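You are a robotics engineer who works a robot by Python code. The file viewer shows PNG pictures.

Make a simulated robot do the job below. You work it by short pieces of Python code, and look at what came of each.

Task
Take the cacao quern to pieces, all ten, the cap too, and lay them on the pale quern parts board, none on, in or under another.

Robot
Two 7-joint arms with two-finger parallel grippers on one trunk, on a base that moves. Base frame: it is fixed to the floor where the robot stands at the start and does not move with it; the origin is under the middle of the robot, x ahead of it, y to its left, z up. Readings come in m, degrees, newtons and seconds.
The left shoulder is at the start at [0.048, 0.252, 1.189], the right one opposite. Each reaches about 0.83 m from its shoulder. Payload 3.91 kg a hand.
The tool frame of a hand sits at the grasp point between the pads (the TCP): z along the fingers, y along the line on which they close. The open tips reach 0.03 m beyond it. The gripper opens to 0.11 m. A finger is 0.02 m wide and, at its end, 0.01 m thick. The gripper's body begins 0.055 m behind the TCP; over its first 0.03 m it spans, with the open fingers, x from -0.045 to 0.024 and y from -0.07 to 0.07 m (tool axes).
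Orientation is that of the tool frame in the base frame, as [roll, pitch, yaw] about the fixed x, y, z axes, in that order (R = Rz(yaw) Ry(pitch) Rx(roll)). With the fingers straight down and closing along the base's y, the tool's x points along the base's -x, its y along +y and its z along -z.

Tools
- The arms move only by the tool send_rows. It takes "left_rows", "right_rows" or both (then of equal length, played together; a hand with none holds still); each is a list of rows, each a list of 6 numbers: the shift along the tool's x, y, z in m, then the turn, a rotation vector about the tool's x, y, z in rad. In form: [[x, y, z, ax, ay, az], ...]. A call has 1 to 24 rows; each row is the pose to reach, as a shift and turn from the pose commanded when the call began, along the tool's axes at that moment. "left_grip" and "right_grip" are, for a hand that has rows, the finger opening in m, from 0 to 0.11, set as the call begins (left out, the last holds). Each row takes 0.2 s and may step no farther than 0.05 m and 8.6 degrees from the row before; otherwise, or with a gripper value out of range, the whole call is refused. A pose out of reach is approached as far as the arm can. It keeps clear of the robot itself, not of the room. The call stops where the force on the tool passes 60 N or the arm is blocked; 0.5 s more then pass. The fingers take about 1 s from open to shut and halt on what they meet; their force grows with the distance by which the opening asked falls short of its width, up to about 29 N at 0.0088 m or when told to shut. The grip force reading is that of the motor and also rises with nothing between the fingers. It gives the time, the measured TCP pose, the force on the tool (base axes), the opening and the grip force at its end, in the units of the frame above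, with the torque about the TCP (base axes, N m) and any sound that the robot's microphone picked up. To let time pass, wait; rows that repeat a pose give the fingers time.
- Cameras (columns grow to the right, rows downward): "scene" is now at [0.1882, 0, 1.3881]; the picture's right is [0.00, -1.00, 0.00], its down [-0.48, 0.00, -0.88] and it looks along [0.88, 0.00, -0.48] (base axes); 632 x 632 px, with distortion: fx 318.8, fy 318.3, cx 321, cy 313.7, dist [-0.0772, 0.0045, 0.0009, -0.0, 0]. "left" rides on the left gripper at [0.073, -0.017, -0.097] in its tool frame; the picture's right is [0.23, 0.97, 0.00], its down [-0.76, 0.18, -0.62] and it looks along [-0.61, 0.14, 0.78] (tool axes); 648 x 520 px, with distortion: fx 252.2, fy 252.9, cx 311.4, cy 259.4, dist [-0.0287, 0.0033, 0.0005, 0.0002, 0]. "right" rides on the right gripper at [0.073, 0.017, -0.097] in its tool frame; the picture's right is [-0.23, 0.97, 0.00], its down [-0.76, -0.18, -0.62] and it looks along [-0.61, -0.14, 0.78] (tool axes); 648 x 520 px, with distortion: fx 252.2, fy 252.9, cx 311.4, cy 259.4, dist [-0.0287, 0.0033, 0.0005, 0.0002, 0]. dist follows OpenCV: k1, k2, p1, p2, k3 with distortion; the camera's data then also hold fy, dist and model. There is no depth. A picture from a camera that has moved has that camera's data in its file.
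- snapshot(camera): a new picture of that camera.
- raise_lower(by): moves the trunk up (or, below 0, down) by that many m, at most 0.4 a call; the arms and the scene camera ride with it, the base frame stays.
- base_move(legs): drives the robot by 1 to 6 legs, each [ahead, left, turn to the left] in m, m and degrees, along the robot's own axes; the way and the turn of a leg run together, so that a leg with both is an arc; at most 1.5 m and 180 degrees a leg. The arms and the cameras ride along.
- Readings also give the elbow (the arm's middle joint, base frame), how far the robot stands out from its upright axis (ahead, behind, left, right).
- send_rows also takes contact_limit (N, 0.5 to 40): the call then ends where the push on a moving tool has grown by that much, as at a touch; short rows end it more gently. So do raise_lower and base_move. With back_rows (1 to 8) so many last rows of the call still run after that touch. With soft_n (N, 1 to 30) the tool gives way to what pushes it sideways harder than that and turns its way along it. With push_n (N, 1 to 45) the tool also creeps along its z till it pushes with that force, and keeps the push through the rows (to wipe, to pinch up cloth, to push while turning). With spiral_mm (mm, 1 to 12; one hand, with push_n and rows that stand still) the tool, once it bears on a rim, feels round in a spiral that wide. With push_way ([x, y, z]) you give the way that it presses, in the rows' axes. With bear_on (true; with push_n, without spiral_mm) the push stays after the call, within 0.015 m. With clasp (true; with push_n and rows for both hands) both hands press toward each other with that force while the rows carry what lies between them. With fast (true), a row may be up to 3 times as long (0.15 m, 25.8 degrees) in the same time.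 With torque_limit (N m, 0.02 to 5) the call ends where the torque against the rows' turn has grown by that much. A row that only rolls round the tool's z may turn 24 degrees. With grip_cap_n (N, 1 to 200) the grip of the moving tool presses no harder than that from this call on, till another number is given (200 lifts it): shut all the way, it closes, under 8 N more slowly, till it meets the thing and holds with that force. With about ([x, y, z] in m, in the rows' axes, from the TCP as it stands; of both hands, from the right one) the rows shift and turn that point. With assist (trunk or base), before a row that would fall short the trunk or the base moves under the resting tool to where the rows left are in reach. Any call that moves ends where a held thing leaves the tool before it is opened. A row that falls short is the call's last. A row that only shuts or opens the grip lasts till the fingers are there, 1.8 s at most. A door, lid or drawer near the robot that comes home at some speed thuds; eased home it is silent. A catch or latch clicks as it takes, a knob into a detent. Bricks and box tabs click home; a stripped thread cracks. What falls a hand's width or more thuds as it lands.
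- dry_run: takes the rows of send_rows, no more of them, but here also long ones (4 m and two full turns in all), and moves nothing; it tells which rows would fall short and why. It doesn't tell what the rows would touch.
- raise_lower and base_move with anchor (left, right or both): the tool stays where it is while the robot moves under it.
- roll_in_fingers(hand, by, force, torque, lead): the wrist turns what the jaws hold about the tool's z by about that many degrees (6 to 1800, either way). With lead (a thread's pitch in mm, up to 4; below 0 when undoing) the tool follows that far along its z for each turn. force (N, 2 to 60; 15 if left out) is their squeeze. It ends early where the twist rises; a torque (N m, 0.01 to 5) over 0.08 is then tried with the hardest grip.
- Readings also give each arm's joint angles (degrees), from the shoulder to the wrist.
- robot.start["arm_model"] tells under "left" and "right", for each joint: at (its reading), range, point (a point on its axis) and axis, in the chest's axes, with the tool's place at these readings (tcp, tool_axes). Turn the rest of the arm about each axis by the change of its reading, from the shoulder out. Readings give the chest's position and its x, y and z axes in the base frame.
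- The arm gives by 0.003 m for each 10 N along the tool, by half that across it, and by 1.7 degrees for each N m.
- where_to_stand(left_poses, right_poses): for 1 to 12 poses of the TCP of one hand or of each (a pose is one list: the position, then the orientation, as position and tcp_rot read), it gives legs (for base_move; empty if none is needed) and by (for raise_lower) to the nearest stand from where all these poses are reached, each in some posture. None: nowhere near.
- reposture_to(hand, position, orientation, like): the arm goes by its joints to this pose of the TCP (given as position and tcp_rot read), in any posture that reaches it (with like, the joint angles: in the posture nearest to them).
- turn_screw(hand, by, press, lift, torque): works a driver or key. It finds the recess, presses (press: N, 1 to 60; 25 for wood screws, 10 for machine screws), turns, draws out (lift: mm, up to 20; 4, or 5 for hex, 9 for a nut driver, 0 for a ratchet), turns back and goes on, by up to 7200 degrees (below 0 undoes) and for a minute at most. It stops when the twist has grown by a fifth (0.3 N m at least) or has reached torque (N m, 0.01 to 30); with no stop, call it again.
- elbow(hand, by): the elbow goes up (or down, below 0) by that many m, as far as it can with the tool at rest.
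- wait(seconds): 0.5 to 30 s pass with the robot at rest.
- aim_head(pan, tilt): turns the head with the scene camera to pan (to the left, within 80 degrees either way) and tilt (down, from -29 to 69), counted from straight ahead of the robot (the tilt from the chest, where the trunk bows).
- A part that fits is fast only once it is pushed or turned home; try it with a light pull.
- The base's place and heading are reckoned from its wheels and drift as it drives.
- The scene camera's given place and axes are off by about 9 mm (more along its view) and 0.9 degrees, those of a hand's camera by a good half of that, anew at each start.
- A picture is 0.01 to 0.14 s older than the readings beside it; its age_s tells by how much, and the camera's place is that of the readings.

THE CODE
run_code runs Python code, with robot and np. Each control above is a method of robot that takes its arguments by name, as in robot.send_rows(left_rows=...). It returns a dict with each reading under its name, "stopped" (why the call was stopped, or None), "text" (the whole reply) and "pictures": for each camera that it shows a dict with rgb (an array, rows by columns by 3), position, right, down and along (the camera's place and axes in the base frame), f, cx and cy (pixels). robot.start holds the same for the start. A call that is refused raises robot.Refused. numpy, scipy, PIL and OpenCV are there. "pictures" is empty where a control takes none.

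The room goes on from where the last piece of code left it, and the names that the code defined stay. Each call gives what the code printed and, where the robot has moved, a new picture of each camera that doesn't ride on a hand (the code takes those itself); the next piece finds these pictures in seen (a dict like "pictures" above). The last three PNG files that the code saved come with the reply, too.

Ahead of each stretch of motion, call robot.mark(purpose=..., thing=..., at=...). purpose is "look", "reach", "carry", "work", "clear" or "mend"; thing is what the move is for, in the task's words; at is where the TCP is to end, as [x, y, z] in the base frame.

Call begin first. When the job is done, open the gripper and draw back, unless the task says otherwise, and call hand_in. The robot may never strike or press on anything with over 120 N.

Request:
begin()

```text
The code runs in /workdir/runs/start0.
time_s: 0.0
left_position: [0.3697, 0.225, 1.2269]
left_tcp_rot: [180.0, 0.0, 179.9]
left_force: [0.8, 0.0, 0.7]
left_moment: [0.01, -0.01, 0.02]
left_grip_width: 0.11
left_grasp_force: 0.0
left_joint angles: [-5.7, 135.7, 54.8, 115.2, 133.3, -87.4, 55.9]
left_elbow: [0.1784, 0.469, 1.4084]
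right_position: [0.2832, -0.0946, 1.2834]
right_tcp_rot: [-179.9, 0.2, -179.9]
right_force: [0.2, 0.3, 0.6]
right_moment: [0.0, 0.0, -0.01]
right_grip_width: 0.1099
right_grasp_force: 0.1
right_joint angles: [133.9, 23.6, -58.0, 113.6, -50.6, 115.2, -74.6]
right_elbow: [0.3329, -0.3608, 1.3244]
trunk travel left (down, up): [-0.447, 0.067]
robot x, y, heading: [-0.0015, -0.0003, 0.2]
stands out: [0.421, 0.28, 0.544, 0.434]
chest position: [0.0299, 0.0006, 1.1959]
chest axes: [[0.9336, 0.0, -0.3584], [0.0, 1.0, 0.0], [0.3584, 0.0, 0.9336]]
head pan, tilt: [0.0, 28.8]
at 0 s; pictures: scene
```

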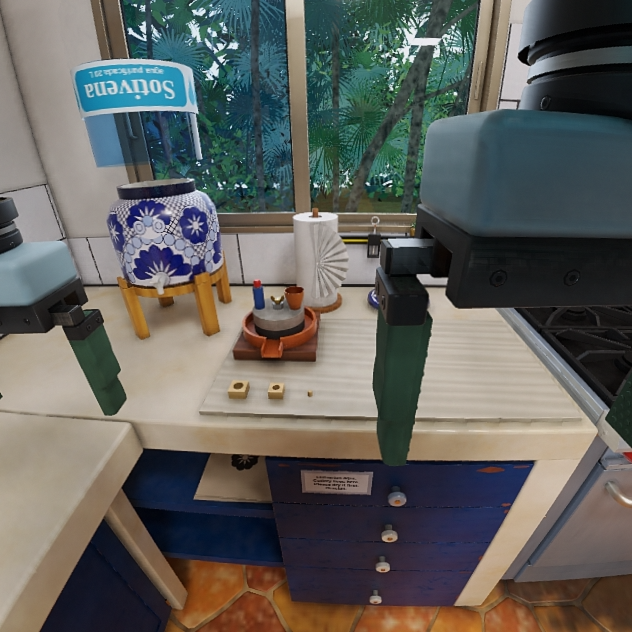

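```python
import numpy as np, cv2
from PIL import Image
print(robot.start.keys())
print(robot.start['text'])
p=robot.start['pictures']['scene']
print({k:v for k,v in p.items() if k!='rgb'})
print(robot.start['arm_model'])
im=p['rgb']
def crop(im,x0,y0,x1,y1,s,name):
    c=Image.fromarray(im[y0:y1,x0:x1]).resize(((x1-x0)*s,(y1-y0)*s),Image.BICUBIC); c.save(name)
crop(im,190,250,370,430,6,'a.png')
crop(im,280,450,420,520,7,'b.png')
l=robot.snapshot(camera='left'); r=robot.snapshot(camera='right')
print(l.keys())
Image.fromarray(np.hstack([l['pictures']['left']['rgb'],r['pictures']['right']['rgb']])).save('c.png')
```

```text
dict_keys(['stopped', 'text', 'time_s', 'left_position', 'left_tcp_rot', 'left_force', 'left_moment', 'left_grip_width', 'left_grasp_force', 'left_joint angles', 'left_elbow', 'right_position', 'right_tcp_rot', 'right_force', 'right_moment', 'right_grip_width', 'right_grasp_force', 'right_joint angles', 'right_elbow', 'trunk travel left (down, up)', 'robot x, y, heading', 'stands out', 'chest position', 'chest axes', 'head pan, tilt', 'pictures', 'arm_model'])
time_s: 0.0
left_position: [0.3697, 0.225, 1.2269]
left_tcp_rot: [180.0, 0.0, 179.9]
left_force: [0.8, 0.0, 0.7]
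left_moment: [0.01, -0.01, 0.02]
left_grip_width: 0.11
left_grasp_force: 0.0
left_joint angles: [-5.7, 135.7, 54.8, 115.2, 133.3, -87.4, 55.9]
left_elbow: [0.1784, 0.469, 1.4084]
right_position: [0.2832, -0.0946, 1.2834]
right_tcp_rot: [-179.9, 0.2, -179.9]
right_force: [0.2, 0.3, 0.6]
right_moment: [0.0, 0.0, -0.01]
right_grip_width: 0.1099
right_grasp_force: 0.1
right_joint angles: [133.9, 23.6, -58.0, 113.6, -50.6, 115.2, -74.6]
right_elbow: [0.3329, -0.3608, 1.3244]
trunk travel left (down, up): [-0.447, 0.067]
robot x, y, heading: [-0.0015, -0.0003, 0.2]
stands out: [0.421, 0.28, 0.544, 0.434]
chest position: [0.0299, 0.0006, 1.1959]
chest axes: [[0.9336, 0.0, -0.3584], [0.0, 1.0, 0.0], [0.3584, 0.0, 0.9336]]
head pan, tilt: [0.0, 28.8]
{'position': array([0.1882, 0.    , 1.3881]), 'right': array([ 0., -1.,  0.]), 'down': array([-0.4824,  0.    , -0.876 ]), 'along': array([ 0.876 ,  0.    , -0.4824]), 'f': 318.8, 'cx': 321.0, 'cy': 313.7, 'fy': 318.3, 'dist': array([-0.0772,  0.0045,  0.0009, -0.    ,  0.    ]), 'model': 'radial', 'age_s': 0.115}
{'left': {'at': [-5.67, 135.66, 54.77, 115.24, 133.29, -87.37, 55.87], 'range': [[-66.0, 170.0], [-23.0, 147.0], [-147.0, 147.0], [2.0, 144.0], [-164.0, 164.0], [-115.0, 115.0], [-172.0, 172.0]], 'point': [[0.02, 0.182, 0.0], [0.02, 0.252, 0.0], [0.0271, 0.3218, 0.0711], [0.0624, 0.4671, 0.2522], [0.1255, 0.3973, 0.2937], [0.2383, 0.2246, 0.3268], [0.2581, 0.2246, 0.2755]], 'axis': [[0.0, -1.0, 0.0], [0.9951, 0.0, -0.0988], [-0.0706, -0.6989, -0.7118], [0.7731, 0.4126, -0.4818], [-0.54, 0.8265, -0.1588], [-0.7723, -0.5616, -0.2969], [-0.3591, 0.0003, 0.9333]], 'slides': [False, False, False, False, False, False, False], 'tcp': [0.3065, 0.2246, 0.1495], 'tool_axes': [[-0.9333, -0.0008, -0.3591], [-0.0006, 1.0, -0.0005], [0.3591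, -0.0003, -0.9333]]}, 'right': {'at': [133.87, 23.59, -58.02, 113.64, -50.64, 115.16, -74.65], 'range': [[-66.0, 170.0], [-23.0, 147.0], [-147.0, 147.0], [2.0, 144.0], [-164.0, 164.0], [-115.0, 115.0], [-172.0, 172.0]], 'point': [[0.02, -0.182, 0.0], [0.02, -0.252, 0.0], [0.086, -0.292, 0.0634], [0.2362, -0.3619, 0.2299], [0.2158, -0.2777, 0.2853], [0.1371, -0.0955, 0.3502], [0.1568, -0.0954, 0.2988]], 'axis': [[0.0, -1.0, 0.0], [0.693, 0.0, -0.7209], [0.6607, -0.4002, 0.6351], [-0.7406, -0.4854, 0.4646], [-0.3771, 0.8726, 0.3106], [-0.8997, -0.2654, -0.3466], [0.3594, 0.0002, -0.9332]], 'slides': [False, False, False, False, False, False, False], 'tcp': [0.2053, -0.0954, 0.1729], 'tool_axes': [[-0.9332, -0.0007, -0.3594], [-0.0007, 1.0, -0.0001], [0.3594, 0.0002, -0.9332]]}}
dict_keys(['stopped', 'text', 'taken', 'pictures'])
at 0 s; pictures: a.png, b.png, c.png
```

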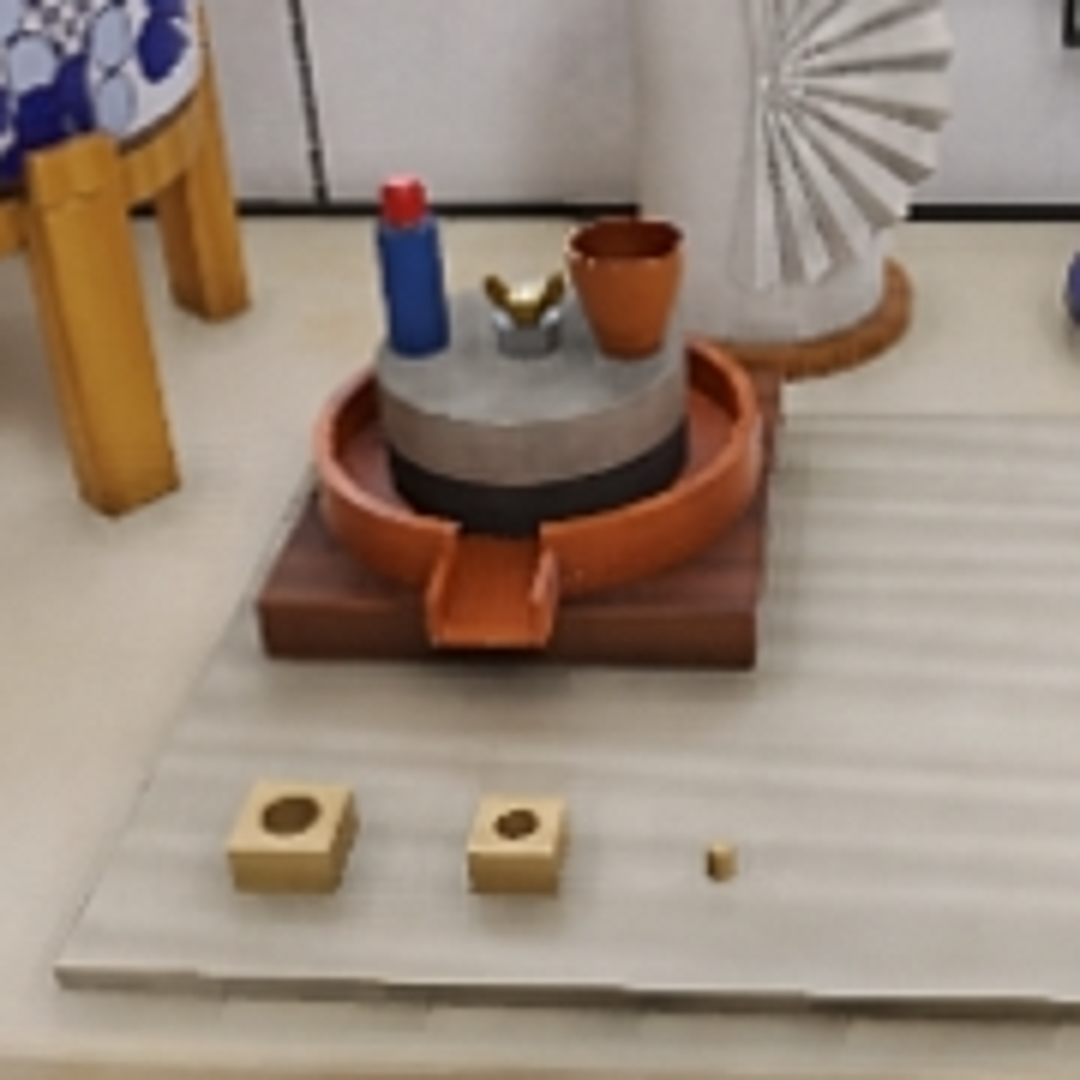

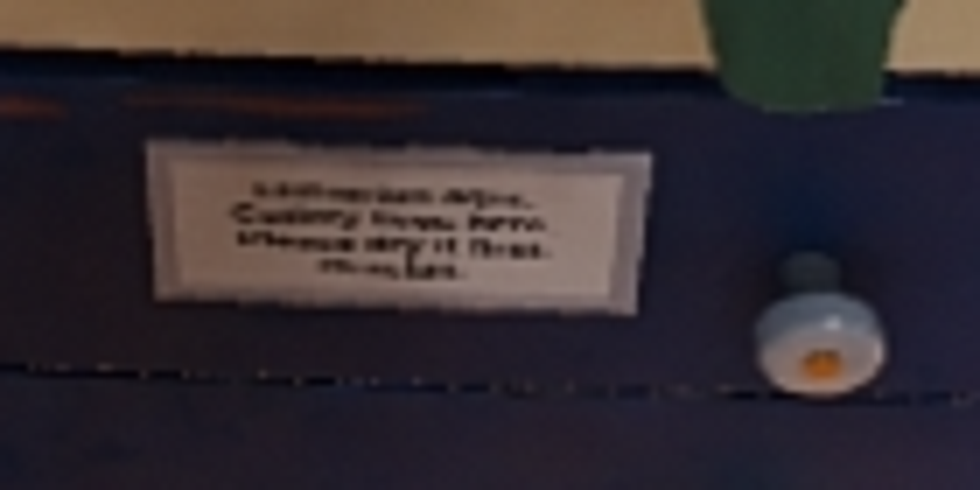

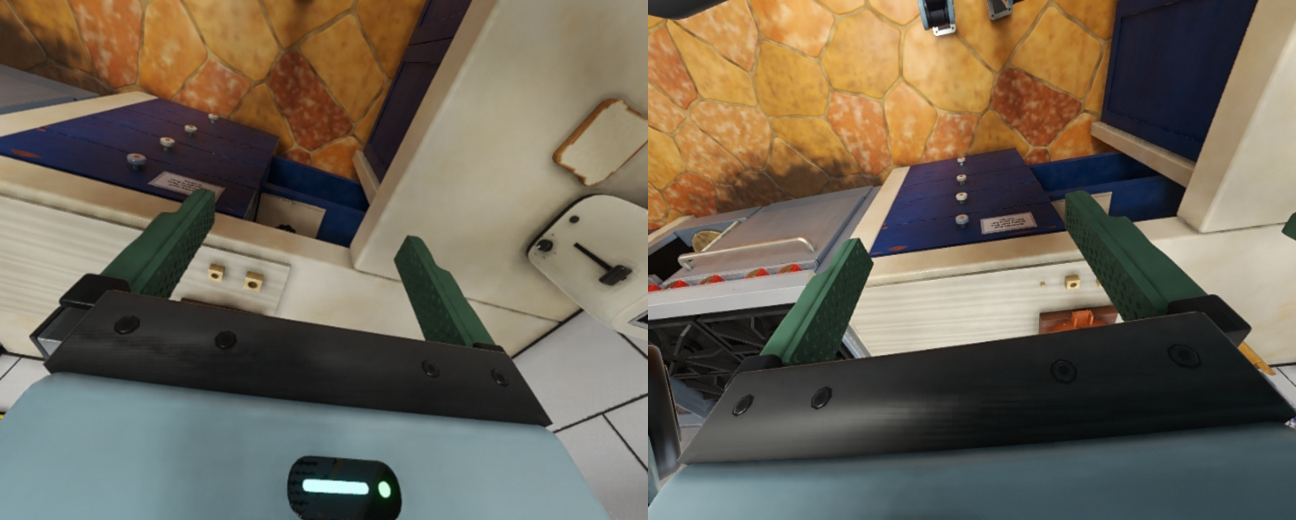

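```python
from scipy.spatial.transform import Rotation as Rot
def Kmat(p): return np.array([[p['f'],0,p['cx']],[0,p.get('fy',p['f']),p['cy']],[0,0,1.]])
def ray(p,uv):
    xy=cv2.undistortPointsIter(np.array([[uv]],float),Kmat(p),np.array(p['dist'],float),None,None,(cv2.TERM_CRITERIA_COUNT|cv2.TERM_CRITERIA_EPS,100,1e-10))[0,0]
    d=xy[0]*np.array(p['right'])+xy[1]*np.array(p['down'])+np.array(p['along'])
    return np.array(p['position'],float),d/np.linalg.norm(d)
def onz(p,uv,z):
    o,d=ray(p,uv); return o+d*(z-o[2])/d[2]
def proj(p,X):
    X=np.atleast_2d(np.array(X,float))-np.array(p['position'])
    C=np.stack([X@np.array(p['right']),X@np.array(p['down']),X@np.array(p['along'])],1)
    uv,_=cv2.projectPoints(C,np.zeros(3),np.zeros(3),Kmat(p),np.array(p['dist'],float))
    return uv[:,0,:]
def tri(obs):
    A=np.zeros((3,3));b=np.zeros(3);rs=[]
    for p,uv in obs:
        o,d=ray(p,uv);M=np.eye(3)-np.outer(d,d);A+=M;b+=M@o;rs.append((o,M))
    X=np.linalg.solve(A,b)
    return X,[round(float(np.linalg.norm(M@(X-o))),4) for o,M in rs]
from PIL import ImageDraw
def zoom(im,x0,y0,x1,y1,s,name,grid=10,pts=None):
    if isinstance(im,dict): im=im['rgb']
    c=Image.fromarray(im[y0:y1,x0:x1]).resize(((x1-x0)*s,(y1-y0)*s),Image.BICUBIC)
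    d=ImageDraw.Draw(c)
    if grid:
        for x in range((x0//grid+1)*grid,x1,grid):
            X=(x-x0+0.5)*s; d.line([(X,0),(X,8)],fill=(255,255,0)); d.text((X+2,8),str(x),fill=(255,255,0))
        for y in range((y0//grid+1)*grid,y1,grid):
            Y=(y-y0+0.5)*s; d.line([(0,Y),(8,Y)],fill=(255,255,0)); d.text((10,Y-5),str(y),fill=(255,255,0))
    if pts is not None:
        for u,v in pts:
            X=(u-x0+0.5)*s;Y=(v-y0+0.5)*s; d.ellipse([X-1.5,Y-1.5,X+1.5,Y+1.5],fill=(0,255,0))
    if name: c.save(name)
    return c
np.set_printoptions(precision=4,suppress=True,linewidth=150)
S0=robot.start['pictures']['scene']; L0=l['pictures']['left']; R0=r['pictures']['right']
zoom(L0,170,240,300,330,8,'a.png'); zoom(R0,370,255,490,345,8,'b.png'); zoom(S0,190,360,330,430,8,'c.png')
```

```text
at 0 s; pictures: a.png, b.png, c.png
```

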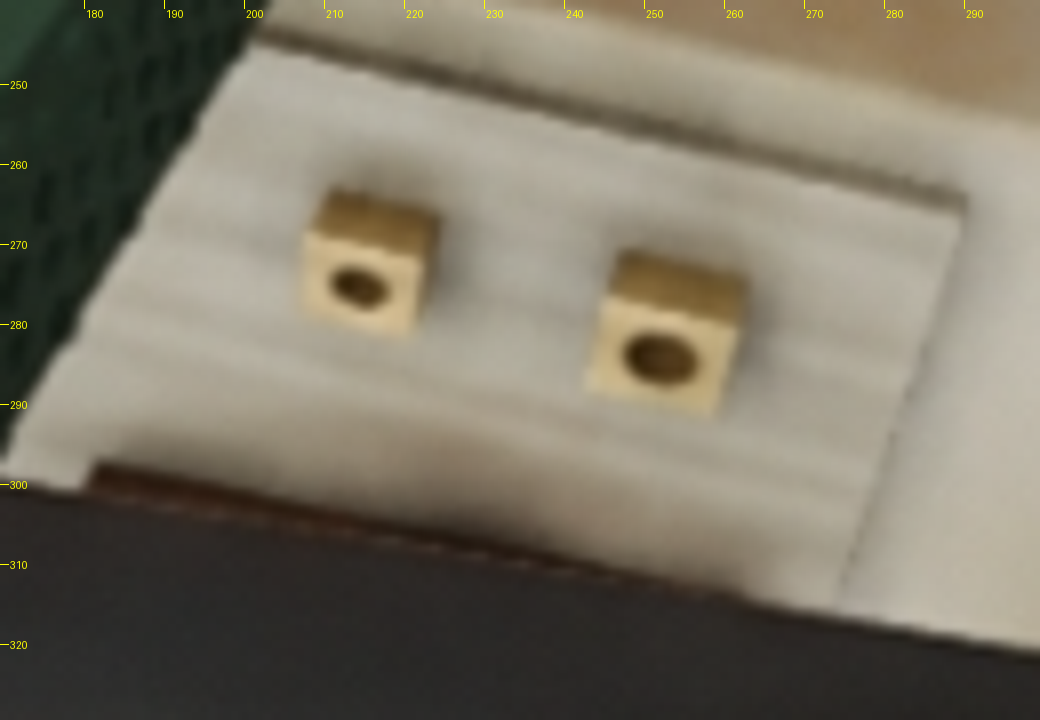

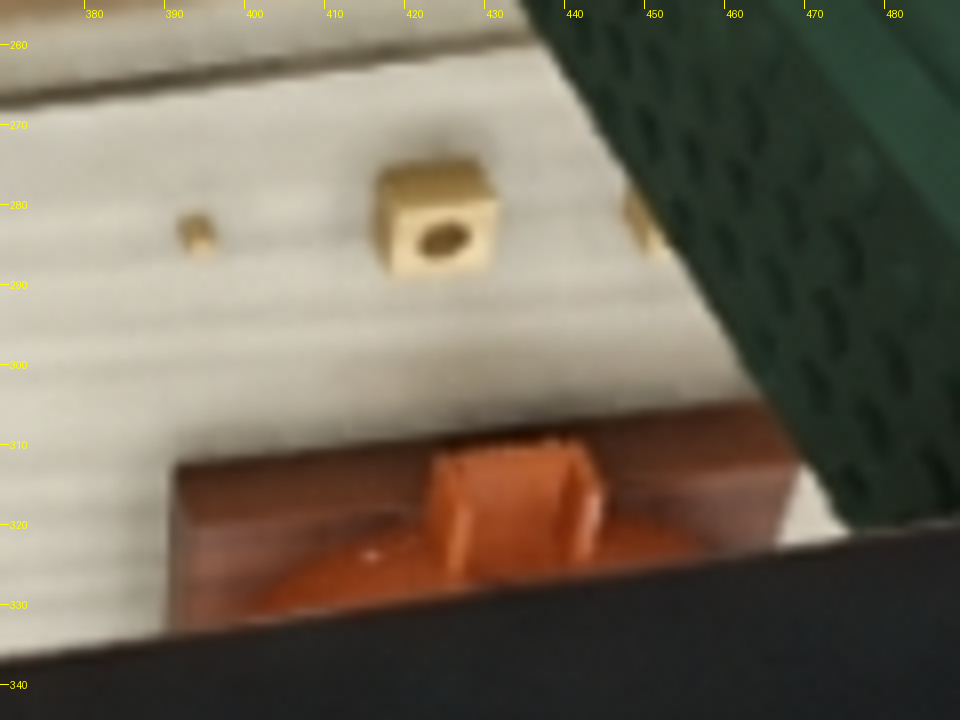

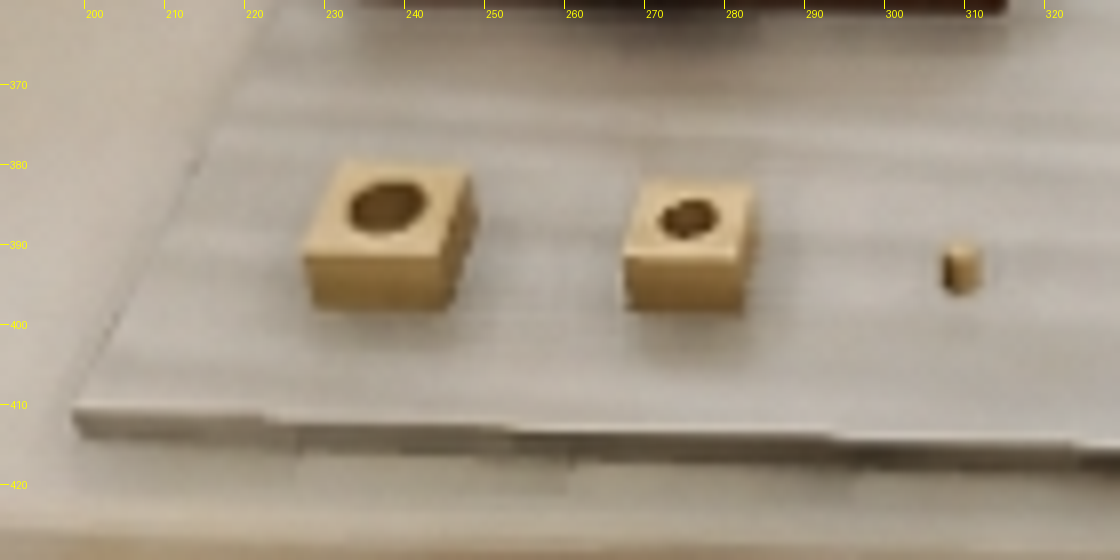

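```python
print('big',tri([(S0,(237.9,385.3)),(L0,(252.1,284.2))]))
print('small',tri([(S0,(275.6,386.7)),(L0,(214.3,275.4)),(R0,(424.9,284.4))]))
print('small LR',tri([(L0,(214.3,275.4)),(R0,(424.9,284.4))]))
print('small SR',tri([(S0,(275.6,386.7)),(R0,(424.9,284.4))]))
print('small SL',tri([(S0,(275.6,386.7)),(L0,(214.3,275.4))]))
print('peg',tri([(S0,(309.7,390.5)),(R0,(394.5,285))]))
print('board corner',tri([(S0,(198.7,410.3)),(L0,(290,266.5))]))
print('base corner bottom right',tri([(S0,(315.3,360.5)),(R0,(391.5,312.5)),(L0,(181.3,297))]))
zoom(S0,220,270,330,370,10,'a.png')
zoom(S0,300,280,632,470,3,'b.png',grid=20)
```

```text
big (array([0.6823, 0.1697, 0.9483]), [0.0006, 0.0006])
small (array([0.6811, 0.0915, 0.9466]), [0.0009, 0.0036, 0.0033])
small LR (array([0.6816, 0.091 , 0.9458]), [0.0034, 0.0034])
small SR (array([0.6946, 0.0948, 0.9368]), [0.0013, 0.0013])
small SL (array([0.6772, 0.0921, 0.948 ]), [0.0019, 0.0019])
peg (array([0.6898, 0.0235, 0.9289]), [0.0001, 0.0001])
board corner (array([0.6353, 0.2402, 0.9252]), [0.0001, 0.0001])
base corner bottom right (array([0.7821, 0.0121, 0.9349]), [0.002, 0.0039, 0.0055])
at 0 s; pictures: a.png, b.png
```

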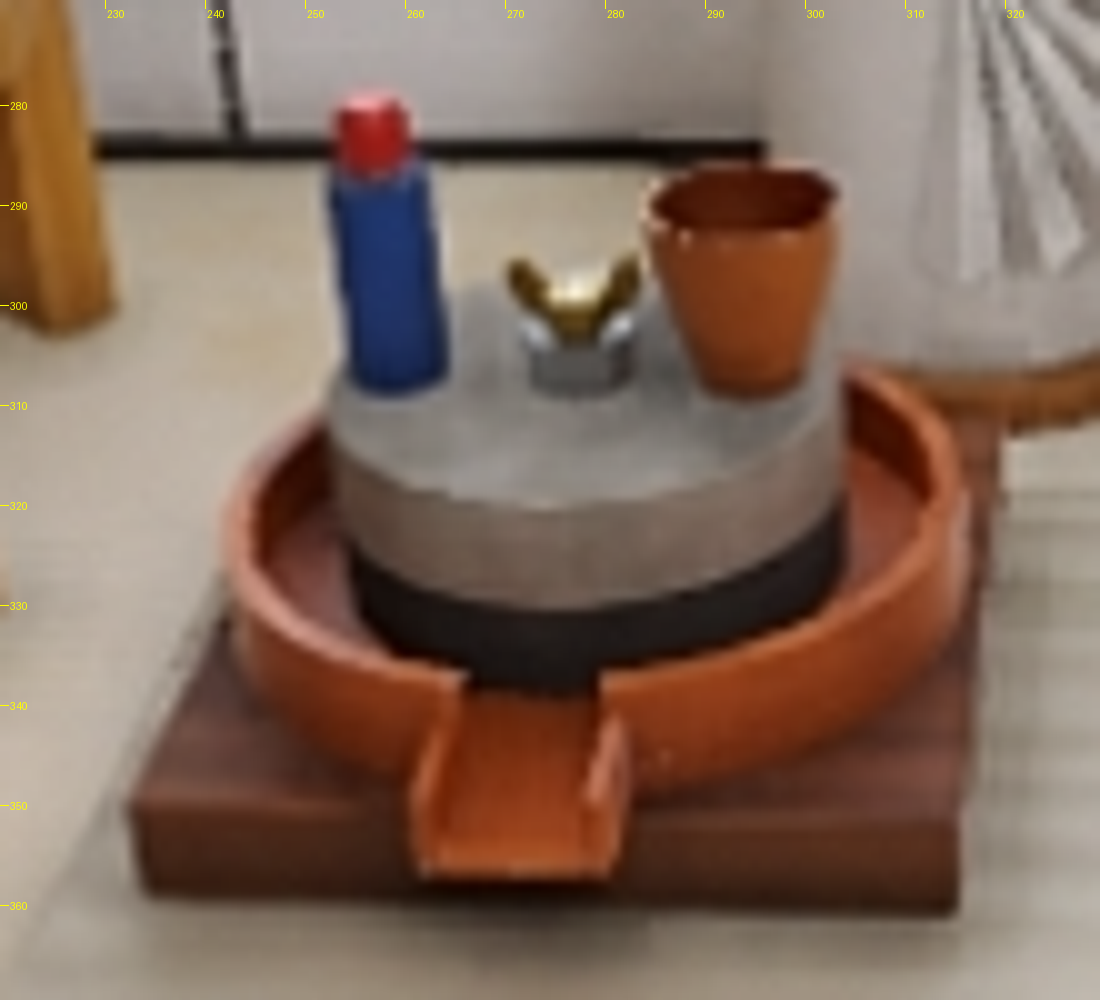

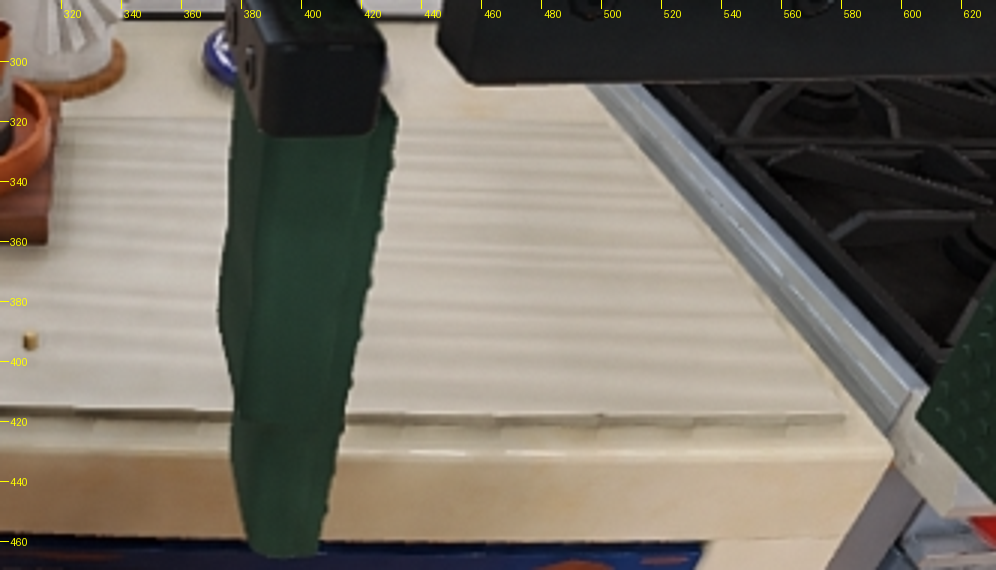

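```python
zb=0.923
for n,uv in dict(FL=(198.7,410.3),FR=(581,417.5),BR=(503,321),B=(325,319),baseFL=(233.7,359),baseFR=(315.3,360.5)).items(): print(n,onz(S0,uv,zb))
for n,uv in dict(counter_edge=(300,428),c2=(590,430),corner=(133,422),lc=(0,413),lc2=(0,590),lc3=(140,450),towel=(318,312)).items(): print(n,onz(S0,uv,0.915))
for z in (0.945,0.95):
  for n,uv in dict(baseFLtop=(232.3,349.5),baseFRtop=(315.6,351.5),baseBR=(319.7,311.5)).items(): print(z,n,onz(S0,uv,z))
for z in (0.99,1.0,1.01,1.02):
  print(z,[onz(S0,uv,z) for uv in [(252.3,309),(303.5,309),(275,319.7),(277.5,306.5)]])
```

```text
FL [0.6372 0.2414 0.923 ]
FR [ 0.6069 -0.515   0.923 ]
BR [ 0.9882 -0.5422  0.923 ]
B [ 1.0005 -0.0117  0.923 ]
baseFL [0.8056 0.211  0.923 ]
baseFR [0.8006 0.0136 0.923 ]
counter_edge [0.6029 0.0393 0.915 ]
c2 [ 0.5816 -0.52    0.915 ]
corner [0.6101 0.366  0.915 ]
lc [0.617  0.6725 0.915 ]
lc2 [0.3162 0.4101 0.915 ]
lc3 [0.5465 0.3206 0.915 ]
towel [1.0583 0.0093 0.915 ]
0.945 baseFLtop [0.8141 0.2135 0.945 ]
0.945 baseFRtop [0.8067 0.0128 0.945 ]
0.945 baseBR [1.0062 0.0038 0.945 ]
0.95 baseFLtop [0.807 0.211 0.95 ]
0.95 baseFRtop [0.7997 0.0127 0.95  ]
0.95 baseBR [0.9969 0.0038 0.95  ]
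0.99 [array([0.9373, 0.1834, 0.99  ]), array([0.9371, 0.0466, 0.99  ]), array([0.8799, 0.1153, 0.99  ]), array([0.9516, 0.1176, 0.99  ])]
1.0 [array([0.9184, 0.1788, 1.    ]), array([0.9183, 0.0454, 1.    ]), array([0.8625, 0.1124, 1.    ]), array([0.9324, 0.1147, 1.    ])]
1.01 [array([0.8996, 0.1742, 1.01  ]), array([0.8995, 0.0442, 1.01  ]), array([0.8452, 0.1095, 1.01  ]), array([0.9132, 0.1117, 1.01  ])]
1.02 [array([0.8808, 0.1696, 1.02  ]), array([0.8807, 0.0431, 1.02  ]), array([0.8278, 0.1066, 1.02  ]), array([0.894 , 0.1088, 1.02  ])]
at 0 s; pictures: none, as the robot has not moved
```

```python
Image.fromarray(R0['rgb'][::-1,::-1]).resize((1296,1040),Image.BICUBIC).save('a.png')
Image.fromarray(L0['rgb'][::-1,::-1]).resize((1296,1040),Image.BICUBIC).save('b.png')
print('wheel',onz(R0,(290,33),0.05),onz(R0,(352,18),0.05),onz(R0,(20,15),0.3))
print('knob1',tri([(S0,(397.5,499)),(L0,(136,162)),(R0,(314,222))]))
print('knob4',tri([(S0,(375,600)),(L0,(213,118)),(R0,(313,160))]))
print('corner',tri([(S0,(133,422)),(L0,(355,268))]))
print('left edge',[onz(L0,uv,0.915) for uv in [(355,268),(430,130),(500,0)]], [onz(R0,uv,0.915) for uv in [(545,225),(620,10)]])
print('leg bottom',onz(S0,(180,608),0),onz(S0,(462,605),0),onz(S0,(290,600),0))
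for k,v in dict(l=dict(left_poses=[[0.9,0.16,1.12,180,0,180],[0.9,0.06,1.12,180,0,180],[0.9,0.11,0.97,180,0,180],[0.72,-0.2,0.95,180,0,180]]),
   r=dict(right_poses=[[0.9,0.16,1.12,180,0,180],[0.9,0.06,1.12,180,0,180],[0.9,0.11,0.97,180,0,180],[0.72,-0.4,0.95,180,0,180]]),
   b=dict(left_poses=[[0.9,0.18,1.0,180,0,180]],right_poses=[[0.9,0.04,1.0,180,0,180]])).items():
    print(k,robot.where_to_stand(**v)['text'])
```

```text
wheel [ 0.1023 -0.1416  0.05  ] [0.1135 0.1057 0.05  ] [-0.1304 -0.9549  0.3   ]
knob1 (array([ 0.5771, -0.1596,  0.7238]), [0.0042, 0.0051, 0.0071])
knob4 (array([ 0.5838, -0.1648,  0.1174]), [0.0096, 0.0047, 0.008])
corner (array([0.6396, 0.3905, 0.8836]), [0.0011, 0.0011])
left edge [array([0.6163, 0.3774, 0.915 ]), array([0.3341, 0.397 , 0.915 ]), array([0.1869, 0.4071, 0.915 ])] [array([0.5954, 0.3546, 0.915 ]), array([0.245 , 0.3457, 0.915 ])]
leg bottom [0.5807 0.4917 0.    ] [ 0.5897 -0.4946  0.    ] [0.619  0.1091 0.    ]
l legs: [[0.3, 0.0, 0.0], [0.0, 0.0, -30.0]]
by: 0.0
r legs: [[0.3, 0.15, 0.0], [0.0, 0.0, 30.0]]
by: 0.0
b legs: [[0.3, 0.075, 0.0]]
by: -0.1
at 0 s; pictures: scene, a.png, b.png
```

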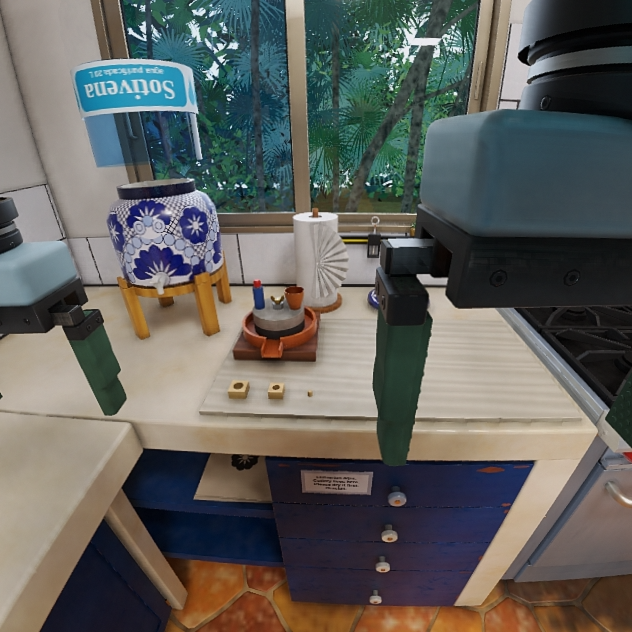

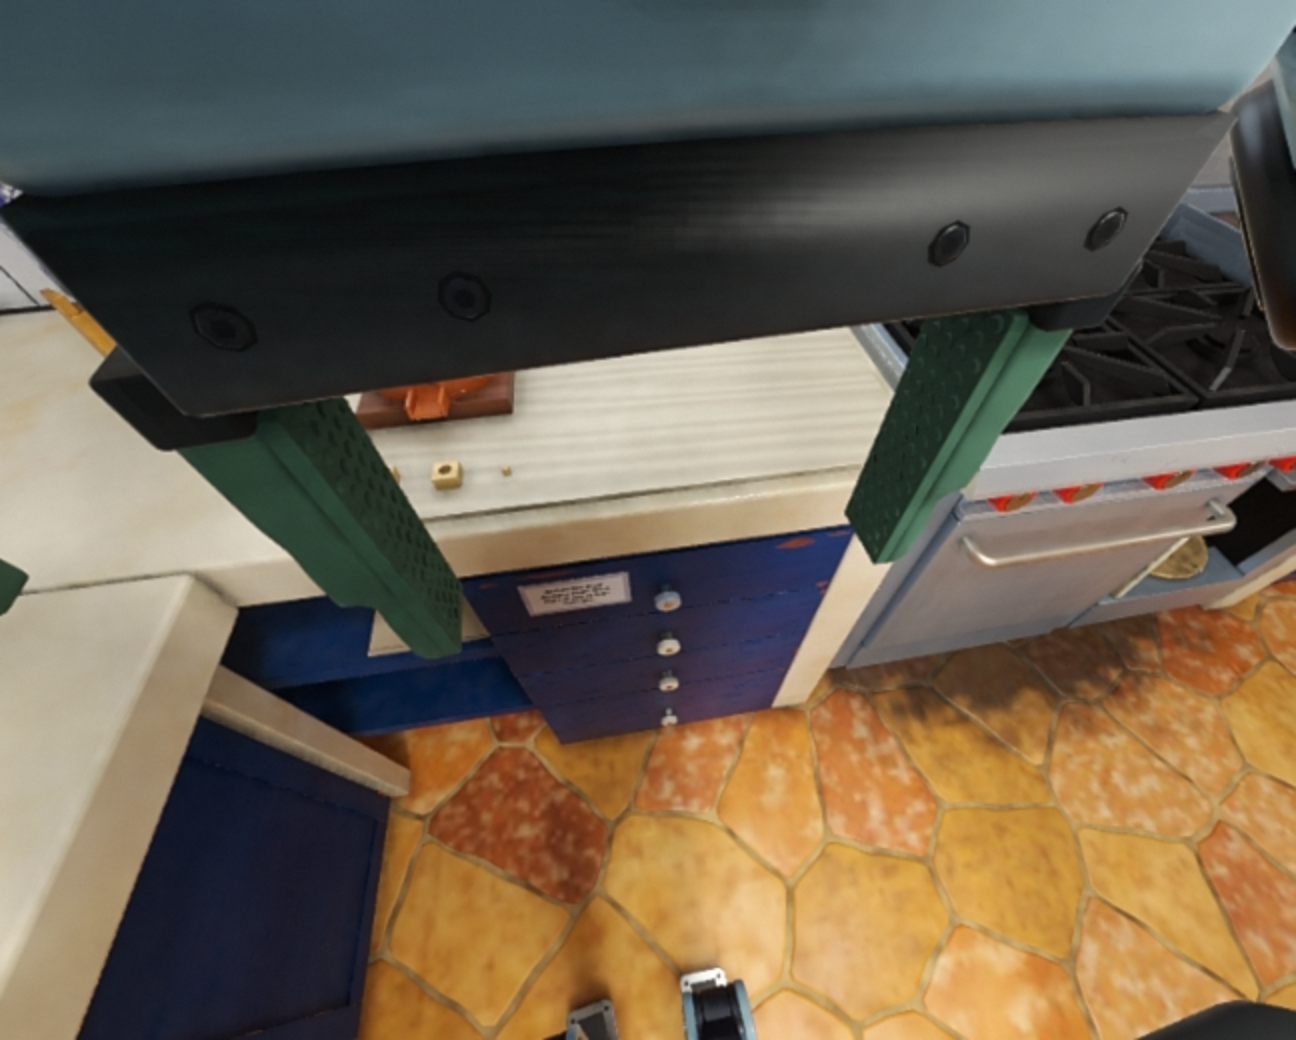

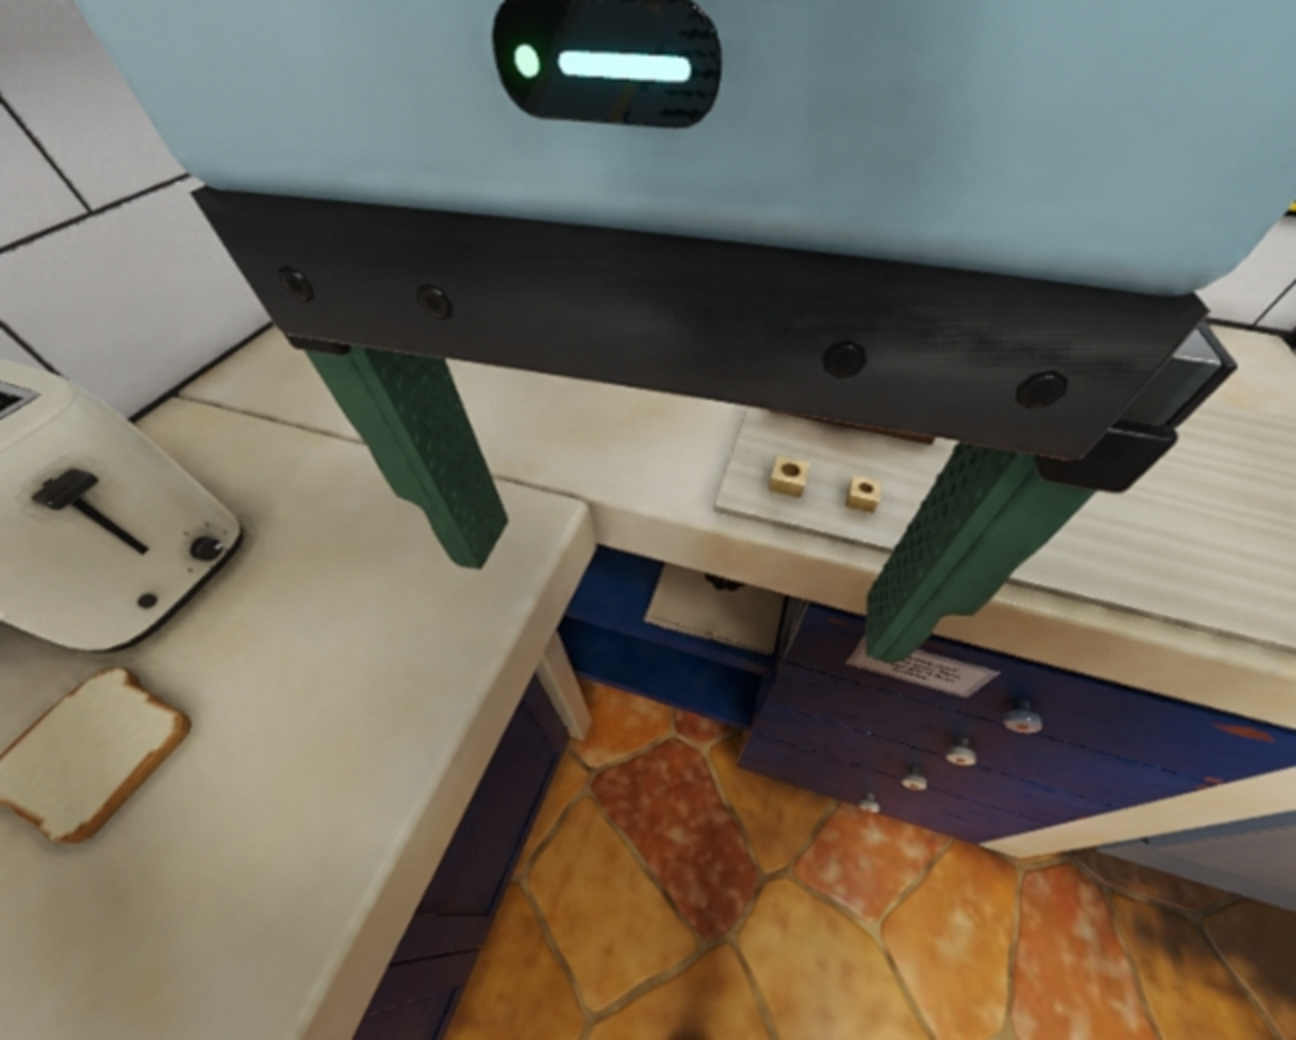

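```python
robot.mark(purpose="look",thing="room for the base",at=[0.37,0.225,1.227])
o=robot.aim_head(pan=0,tilt=69)
print(o['text'])
S1=robot.snapshot(camera='scene')['pictures']['scene']
print({k:v for k,v in S1.items() if k!='rgb'})
```

```text
time_s: 1.1
left_position: [0.3697, 0.225, 1.2268]
left_tcp_rot: [180.0, 0.0, 179.9]
left_force: [0.2, -1.3, 0.1]
left_moment: [0.01, 0.0, -0.05]
left_grip_width: 0.11
left_grasp_force: 0.2
left_joint angles: [-5.7, 135.7, 54.8, 115.2, 133.3, -87.4, 55.9]
left_elbow: [0.1784, 0.469, 1.4084]
right_position: [0.2832, -0.0946, 1.2834]
right_tcp_rot: [-179.9, 0.2, -179.9]
right_force: [0.0, 1.1, 0.0]
right_moment: [0.02, -0.02, 0.0]
right_grip_width: 0.1099
right_grasp_force: 0.0
right_joint angles: [133.9, 23.6, -58.0, 113.6, -50.6, 115.2, -74.6]
right_elbow: [0.3328, -0.3629, 1.3242]
trunk travel left (down, up): [-0.447, 0.067]
robot x, y, heading: [-0.0015, -0.0003, 0.2]
stands out: [0.421, 0.28, 0.544, 0.434]
chest position: [0.0299, 0.0006, 1.1959]
chest axes: [[0.9336, 0.0, -0.3584], [0.0, 1.0, 0.0], [0.3584, 0.0, 0.9336]]
head pan, tilt: [0.0, 33.8]
cut short: leg 1
{'position': array([0.1854, 0.    , 1.3794]), 'right': array([ 0., -1.,  0.]), 'down': array([-0.5567,  0.    , -0.8307]), 'along': array([ 0.8307,  0.    , -0.5567]), 'f': 318.8, 'cx': 321.0, 'cy': 313.7, 'fy': 318.3, 'dist': array([-0.0772,  0.0045,  0.0009, -0.    ,  0.    ]), 'model': 'radial', 'age_s': 0.111}
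at 1 s; pictures: scene
```

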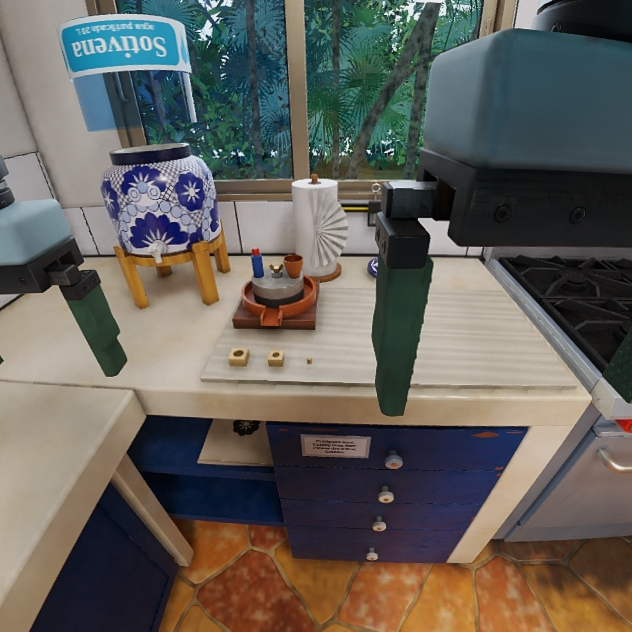

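```python
from scipy.spatial.transform import Slerp
ST={'o':o}
def upd(o):
    if 'left_position' in o: ST['o']=o
    return o
def pose(h,o=None):
    o=o or ST['o']
    return np.array(o[h+'_position'],float),Rot.from_euler('xyz',o[h+'_tcp_rot'],degrees=True)
def Rd(yaw=0,lean=0,side=0):
    # fingers down; yaw about base z; lean>0: fingers point ahead (along yawed x); side>0: fingers point to the left
    return Rot.from_euler('z',yaw,degrees=True)*Rot.from_euler('y',-lean,degrees=True)*Rot.from_euler('x',side,degrees=True)*Rot.from_euler('xyz',[180,0,180],degrees=True)
def rel(h,poses,base=None):
    p0,r0=base or pose(h)
    return [list(map(float,np.r_[r0.inv().apply(np.array(p)-p0),(r0.inv()*r).as_rotvec()])) for p,r in poses]
def path(start,wps,step=0.035,astep=7.0,n=None,blend=0.03,ease=True):
    # smooth path through waypoints (corners rounded), sampled by arc length
    P=[np.array(start[0],float)]+[np.array(w[0],float) for w in wps]
    R=[start[1]]
    for w in wps: R.append(w[1] if w[1] is not None else R[-1])
    c=[max(np.linalg.norm(P[i+1]-P[i])/step,np.degrees((R[i].inv()*R[i+1]).magnitude())/astep,1e-6) for i in range(len(P)-1)]
    s=np.r_[0,np.cumsum(c)]; sl=Slerp(s,Rot.concatenate(R)); P=np.array(P)
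    def lin(t): return np.array([np.interp(t,s,P[:,k]) for k in range(3)])
    def pos(t):
        for i in range(1,len(P)-1):
            la=np.linalg.norm(P[i]-P[i-1]); lb=np.linalg.norm(P[i+1]-P[i])
            if la<1e-6 or lb<1e-6: continue
            a=min(blend/la,0.45)*c[i-1]; b=min(blend/lb,0.45)*c[i]
            if s[i]-a<t<s[i]+b:
                u=0.5*(t-s[i]+a)/a if t<s[i] else 0.5+0.5*(t-s[i])/b
                return (1-u)**2*lin(s[i]-a)+2*u*(1-u)*P[i]+u*u*lin(s[i]+b)
        return lin(t)
    if n is None: n=max(1,int(np.ceil(s[-1]))+(1 if ease and s[-1]>1.5 else 0))
    w=np.ones(n)
    if ease and n>=3: w[0]=0.55; w[-1]=0.45
    T=np.cumsum(w)/w.sum()*s[-1]; T[-1]=s[-1]
    return [(pos(t),sl(min(t,s[-1]))) for t in T]
def show(o,hs=('left','right')):
    print('t',o.get('time_s'),'stopped:',o['stopped'])
    for h in hs:
        print(' ',h,o[h+'_position'],o[h+'_tcp_rot'],'F',o[h+'_force'],'M',o[h+'_moment'],'w',o[h+'_grip_width'],'gf',o[h+'_grasp_force'],'q',o[h+'_joint angles'],'el',o[h+'_elbow'])
    known=('time_s','left_','right_','trunk travel','robot x','stands out','chest','head pan')
    for ln in o['text'].split('\n'):
        if not ln.startswith(known): print('  >>',ln)
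def mkrows(left=None,right=None,hold=0,**pk):
    d={h:w for h,w in (('left',left),('right',right)) if w is not None}
    n=pk.pop('n',None) or max(len(path(pose(h),w,**pk)) for h,w in d.items())
    out={}
    for h,w in d.items():
        rows=rel(h,path(pose(h),w,n=n,**pk)); out[h+'_rows']=rows+[rows[-1]]*hold
    return out
def go(left=None,right=None,hold=0,step=0.035,astep=7.0,n=None,blend=0.03,ease=True,dry=False,**kw):
    a=mkrows(left,right,hold,step=step,astep=astep,n=n,blend=blend,ease=ease)
    if dry:
        a={k:(v if len(v)<=24 else v[::-1][::2][::-1]) for k,v in a.items()}
        o=robot.dry_run(**a); print(o['text']); return o
    o=upd(robot.send_rows(**a,**kw)); show(o,[k[:-5] for k in a]); return o
def snap(c): return robot.snapshot(camera=c)['pictures'][c]
go(right=[([0.36,-0.30,1.22],Rd(0))],dry=True)
AM=robot.start['arm_model']
def fk(h,q,o=None):
    o=o or ST['o']; m=AM[h]; T=np.eye(4); pts=[]
    for i in range(7):
        a=np.array(m['axis'][i]);a/=np.linalg.norm(a);p=np.array(m['point'][i])
        pts.append(T[:3,:3]@p+T[:3,3])
        Rm=Rot.from_rotvec(a*np.radians(q[i]-m['at'][i])).as_matrix()
        Ti=np.eye(4);Ti[:3,:3]=Rm;Ti[:3,3]=p-Rm@p;T=T@Ti
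    C=np.array(o['chest axes']).T;cp=np.array(o['chest position'])
    return cp+C@(T[:3,:3]@np.array(m['tcp'])+T[:3,3]),Rot.from_matrix(C@T[:3,:3]@np.array(m['tool_axes']).T),cp+np.array(pts)@C.T
for h in ('left','right'):
    p_,r_,pts=fk(h,ST['o'][h+'_joint angles']);print(p_,r_.as_euler('xyz',degrees=True));print(pts,np.linalg.norm(np.diff(pts,axis=0),axis=1))
```

```text
every row is in reach
[0.3697 0.2251 1.2257] [ 179.9925    0.026  -179.9335]
[[0.0486 0.1826 1.1887]
 [0.0486 0.2526 1.1887]
 [0.0807 0.3224 1.2526]
 [0.1787 0.4675 1.4091]
 [0.2525 0.3977 1.4252]
 [0.3696 0.225  1.4157]
 [0.3697 0.225  1.3607]] [0.07   0.0999 0.2349 0.1028 0.2089 0.055 ]
[ 0.2835 -0.095   1.2841] [179.9961   0.056  179.9767]
[[ 0.0486 -0.1814  1.1887]
 [ 0.0486 -0.2514  1.1887]
 [ 0.1329 -0.2914  1.2243]
 [ 0.3327 -0.3614  1.326 ]
 [ 0.3336 -0.2772  1.3851]
 [ 0.2834 -0.095   1.474 ]
 [ 0.2834 -0.0949  1.419 ]] [0.07   0.0999 0.2349 0.1028 0.2088 0.055 ]
at 1 s; pictures: scene
```

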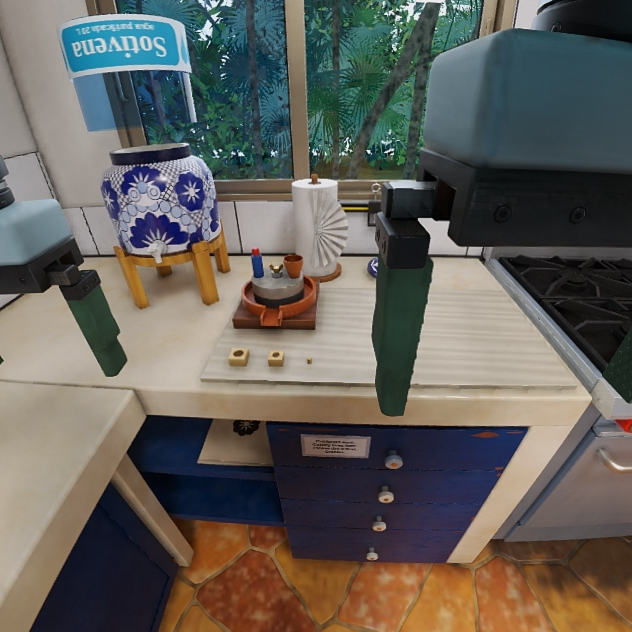

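```python
robot.mark(purpose="reach",thing="cacao quern (right hand to its ready pose, clear of the head)",at=[0.37,-0.27,1.19])
go(right=[([0.37,-0.27,1.19],Rd(0))])
robot.mark(purpose="look",thing="room for the base",at=[0.37,-0.27,1.19])
o=upd(robot.aim_head(pan=0,tilt=58)); print(o['text'])
S1=snap('scene'); print({k:v for k,v in S1.items() if k!='rgb'})
```

```text
t 3.0 stopped: None
  right [0.3708, -0.2715, 1.1911] [-180.0, 0.1, -179.9] F [1.2, 0.2, -0.1] M [0.02, 0.0, 0.01] w 0.1099 gf 0.1 q [136.9, 59.2, -83.0, 119.1, -63.4, 107.9, -115.0] el [0.2249, -0.5225, 1.2728]
  >> right joints allow a turn about the tool's z of: [290.0, -60.0]
time_s: 4.3
left_position: [0.3698, 0.225, 1.2269]
left_tcp_rot: [180.0, 0.0, 179.9]
left_force: [-0.2, 0.6, -0.4]
left_moment: [0.0, -0.02, 0.0]
left_grip_width: 0.11
left_grasp_force: 0.2
left_joint angles: [-5.1, 135.6, 55.1, 115.1, 133.5, -87.8, 55.9]
left_elbow: [0.1781, 0.467, 1.4088]
right_position: [0.3693, -0.272, 1.1929]
right_tcp_rot: [-179.9, 0.2, -179.9]
right_force: [0.0, -0.2, -0.3]
right_moment: [0.01, 0.01, 0.0]
right_grip_width: 0.1099
right_grasp_force: 0.1
right_joint angles: [136.9, 59.1, -83.0, 119.2, -63.5, 107.9, -114.9]
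right_elbow: [0.2281, -0.5227, 1.2769]
trunk travel left (down, up): [-0.447, 0.067]
robot x, y, heading: [-0.0015, -0.0003, 0.2]
stands out: [0.421, 0.28, 0.544, 0.591]
chest position: [0.0306, 0.0001, 1.1946]
chest axes: [[0.9312, 0.0, -0.3645], [0.0, 1.0, 0.0], [0.3645, 0.0, 0.9312]]
head pan, tilt: [0.0, 57.9]
{'position': array([0.1638, 0.    , 1.3389]), 'right': array([ 0., -1.,  0.]), 'down': array([-0.8471,  0.    , -0.5314]), 'along': array([ 0.5314,  0.    , -0.8471]), 'f': 318.8, 'cx': 321.0, 'cy': 313.7, 'fy': 318.3, 'dist': array([-0.0772,  0.0045,  0.0009, -0.    ,  0.    ]), 'model': 'radial', 'age_s': 0.119}
at 4 s; pictures: scene
```

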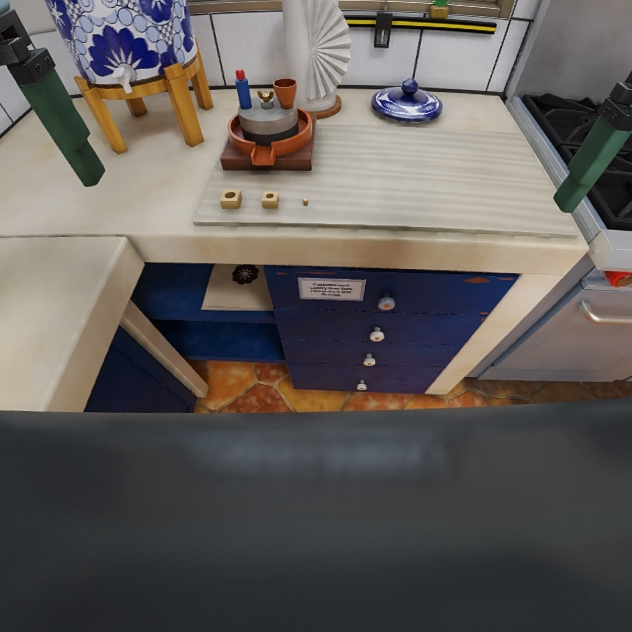

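```python
zoom(R0,220,0,420,70,6,'a.png',grid=20)
R1=snap('right'); Image.fromarray(R1['rgb'][::-1,::-1]).resize((1296,1040),Image.BICUBIC).save('b.png')
zoom(S1,200,50,350,220,7,'c.png')
print([onz(R0,(u,0),0) for u in (100,200,300,400,450)])
```

```text
[array([-0.1791, -0.8457,  0.    ]), array([-0.0811, -0.4603,  0.    ]), array([ 0.0113, -0.0786,  0.    ]), array([0.0983, 0.3037, 0.    ]), array([0.1402, 0.4965, 0.    ])]
at 4 s; pictures: a.png, b.png, c.png
```

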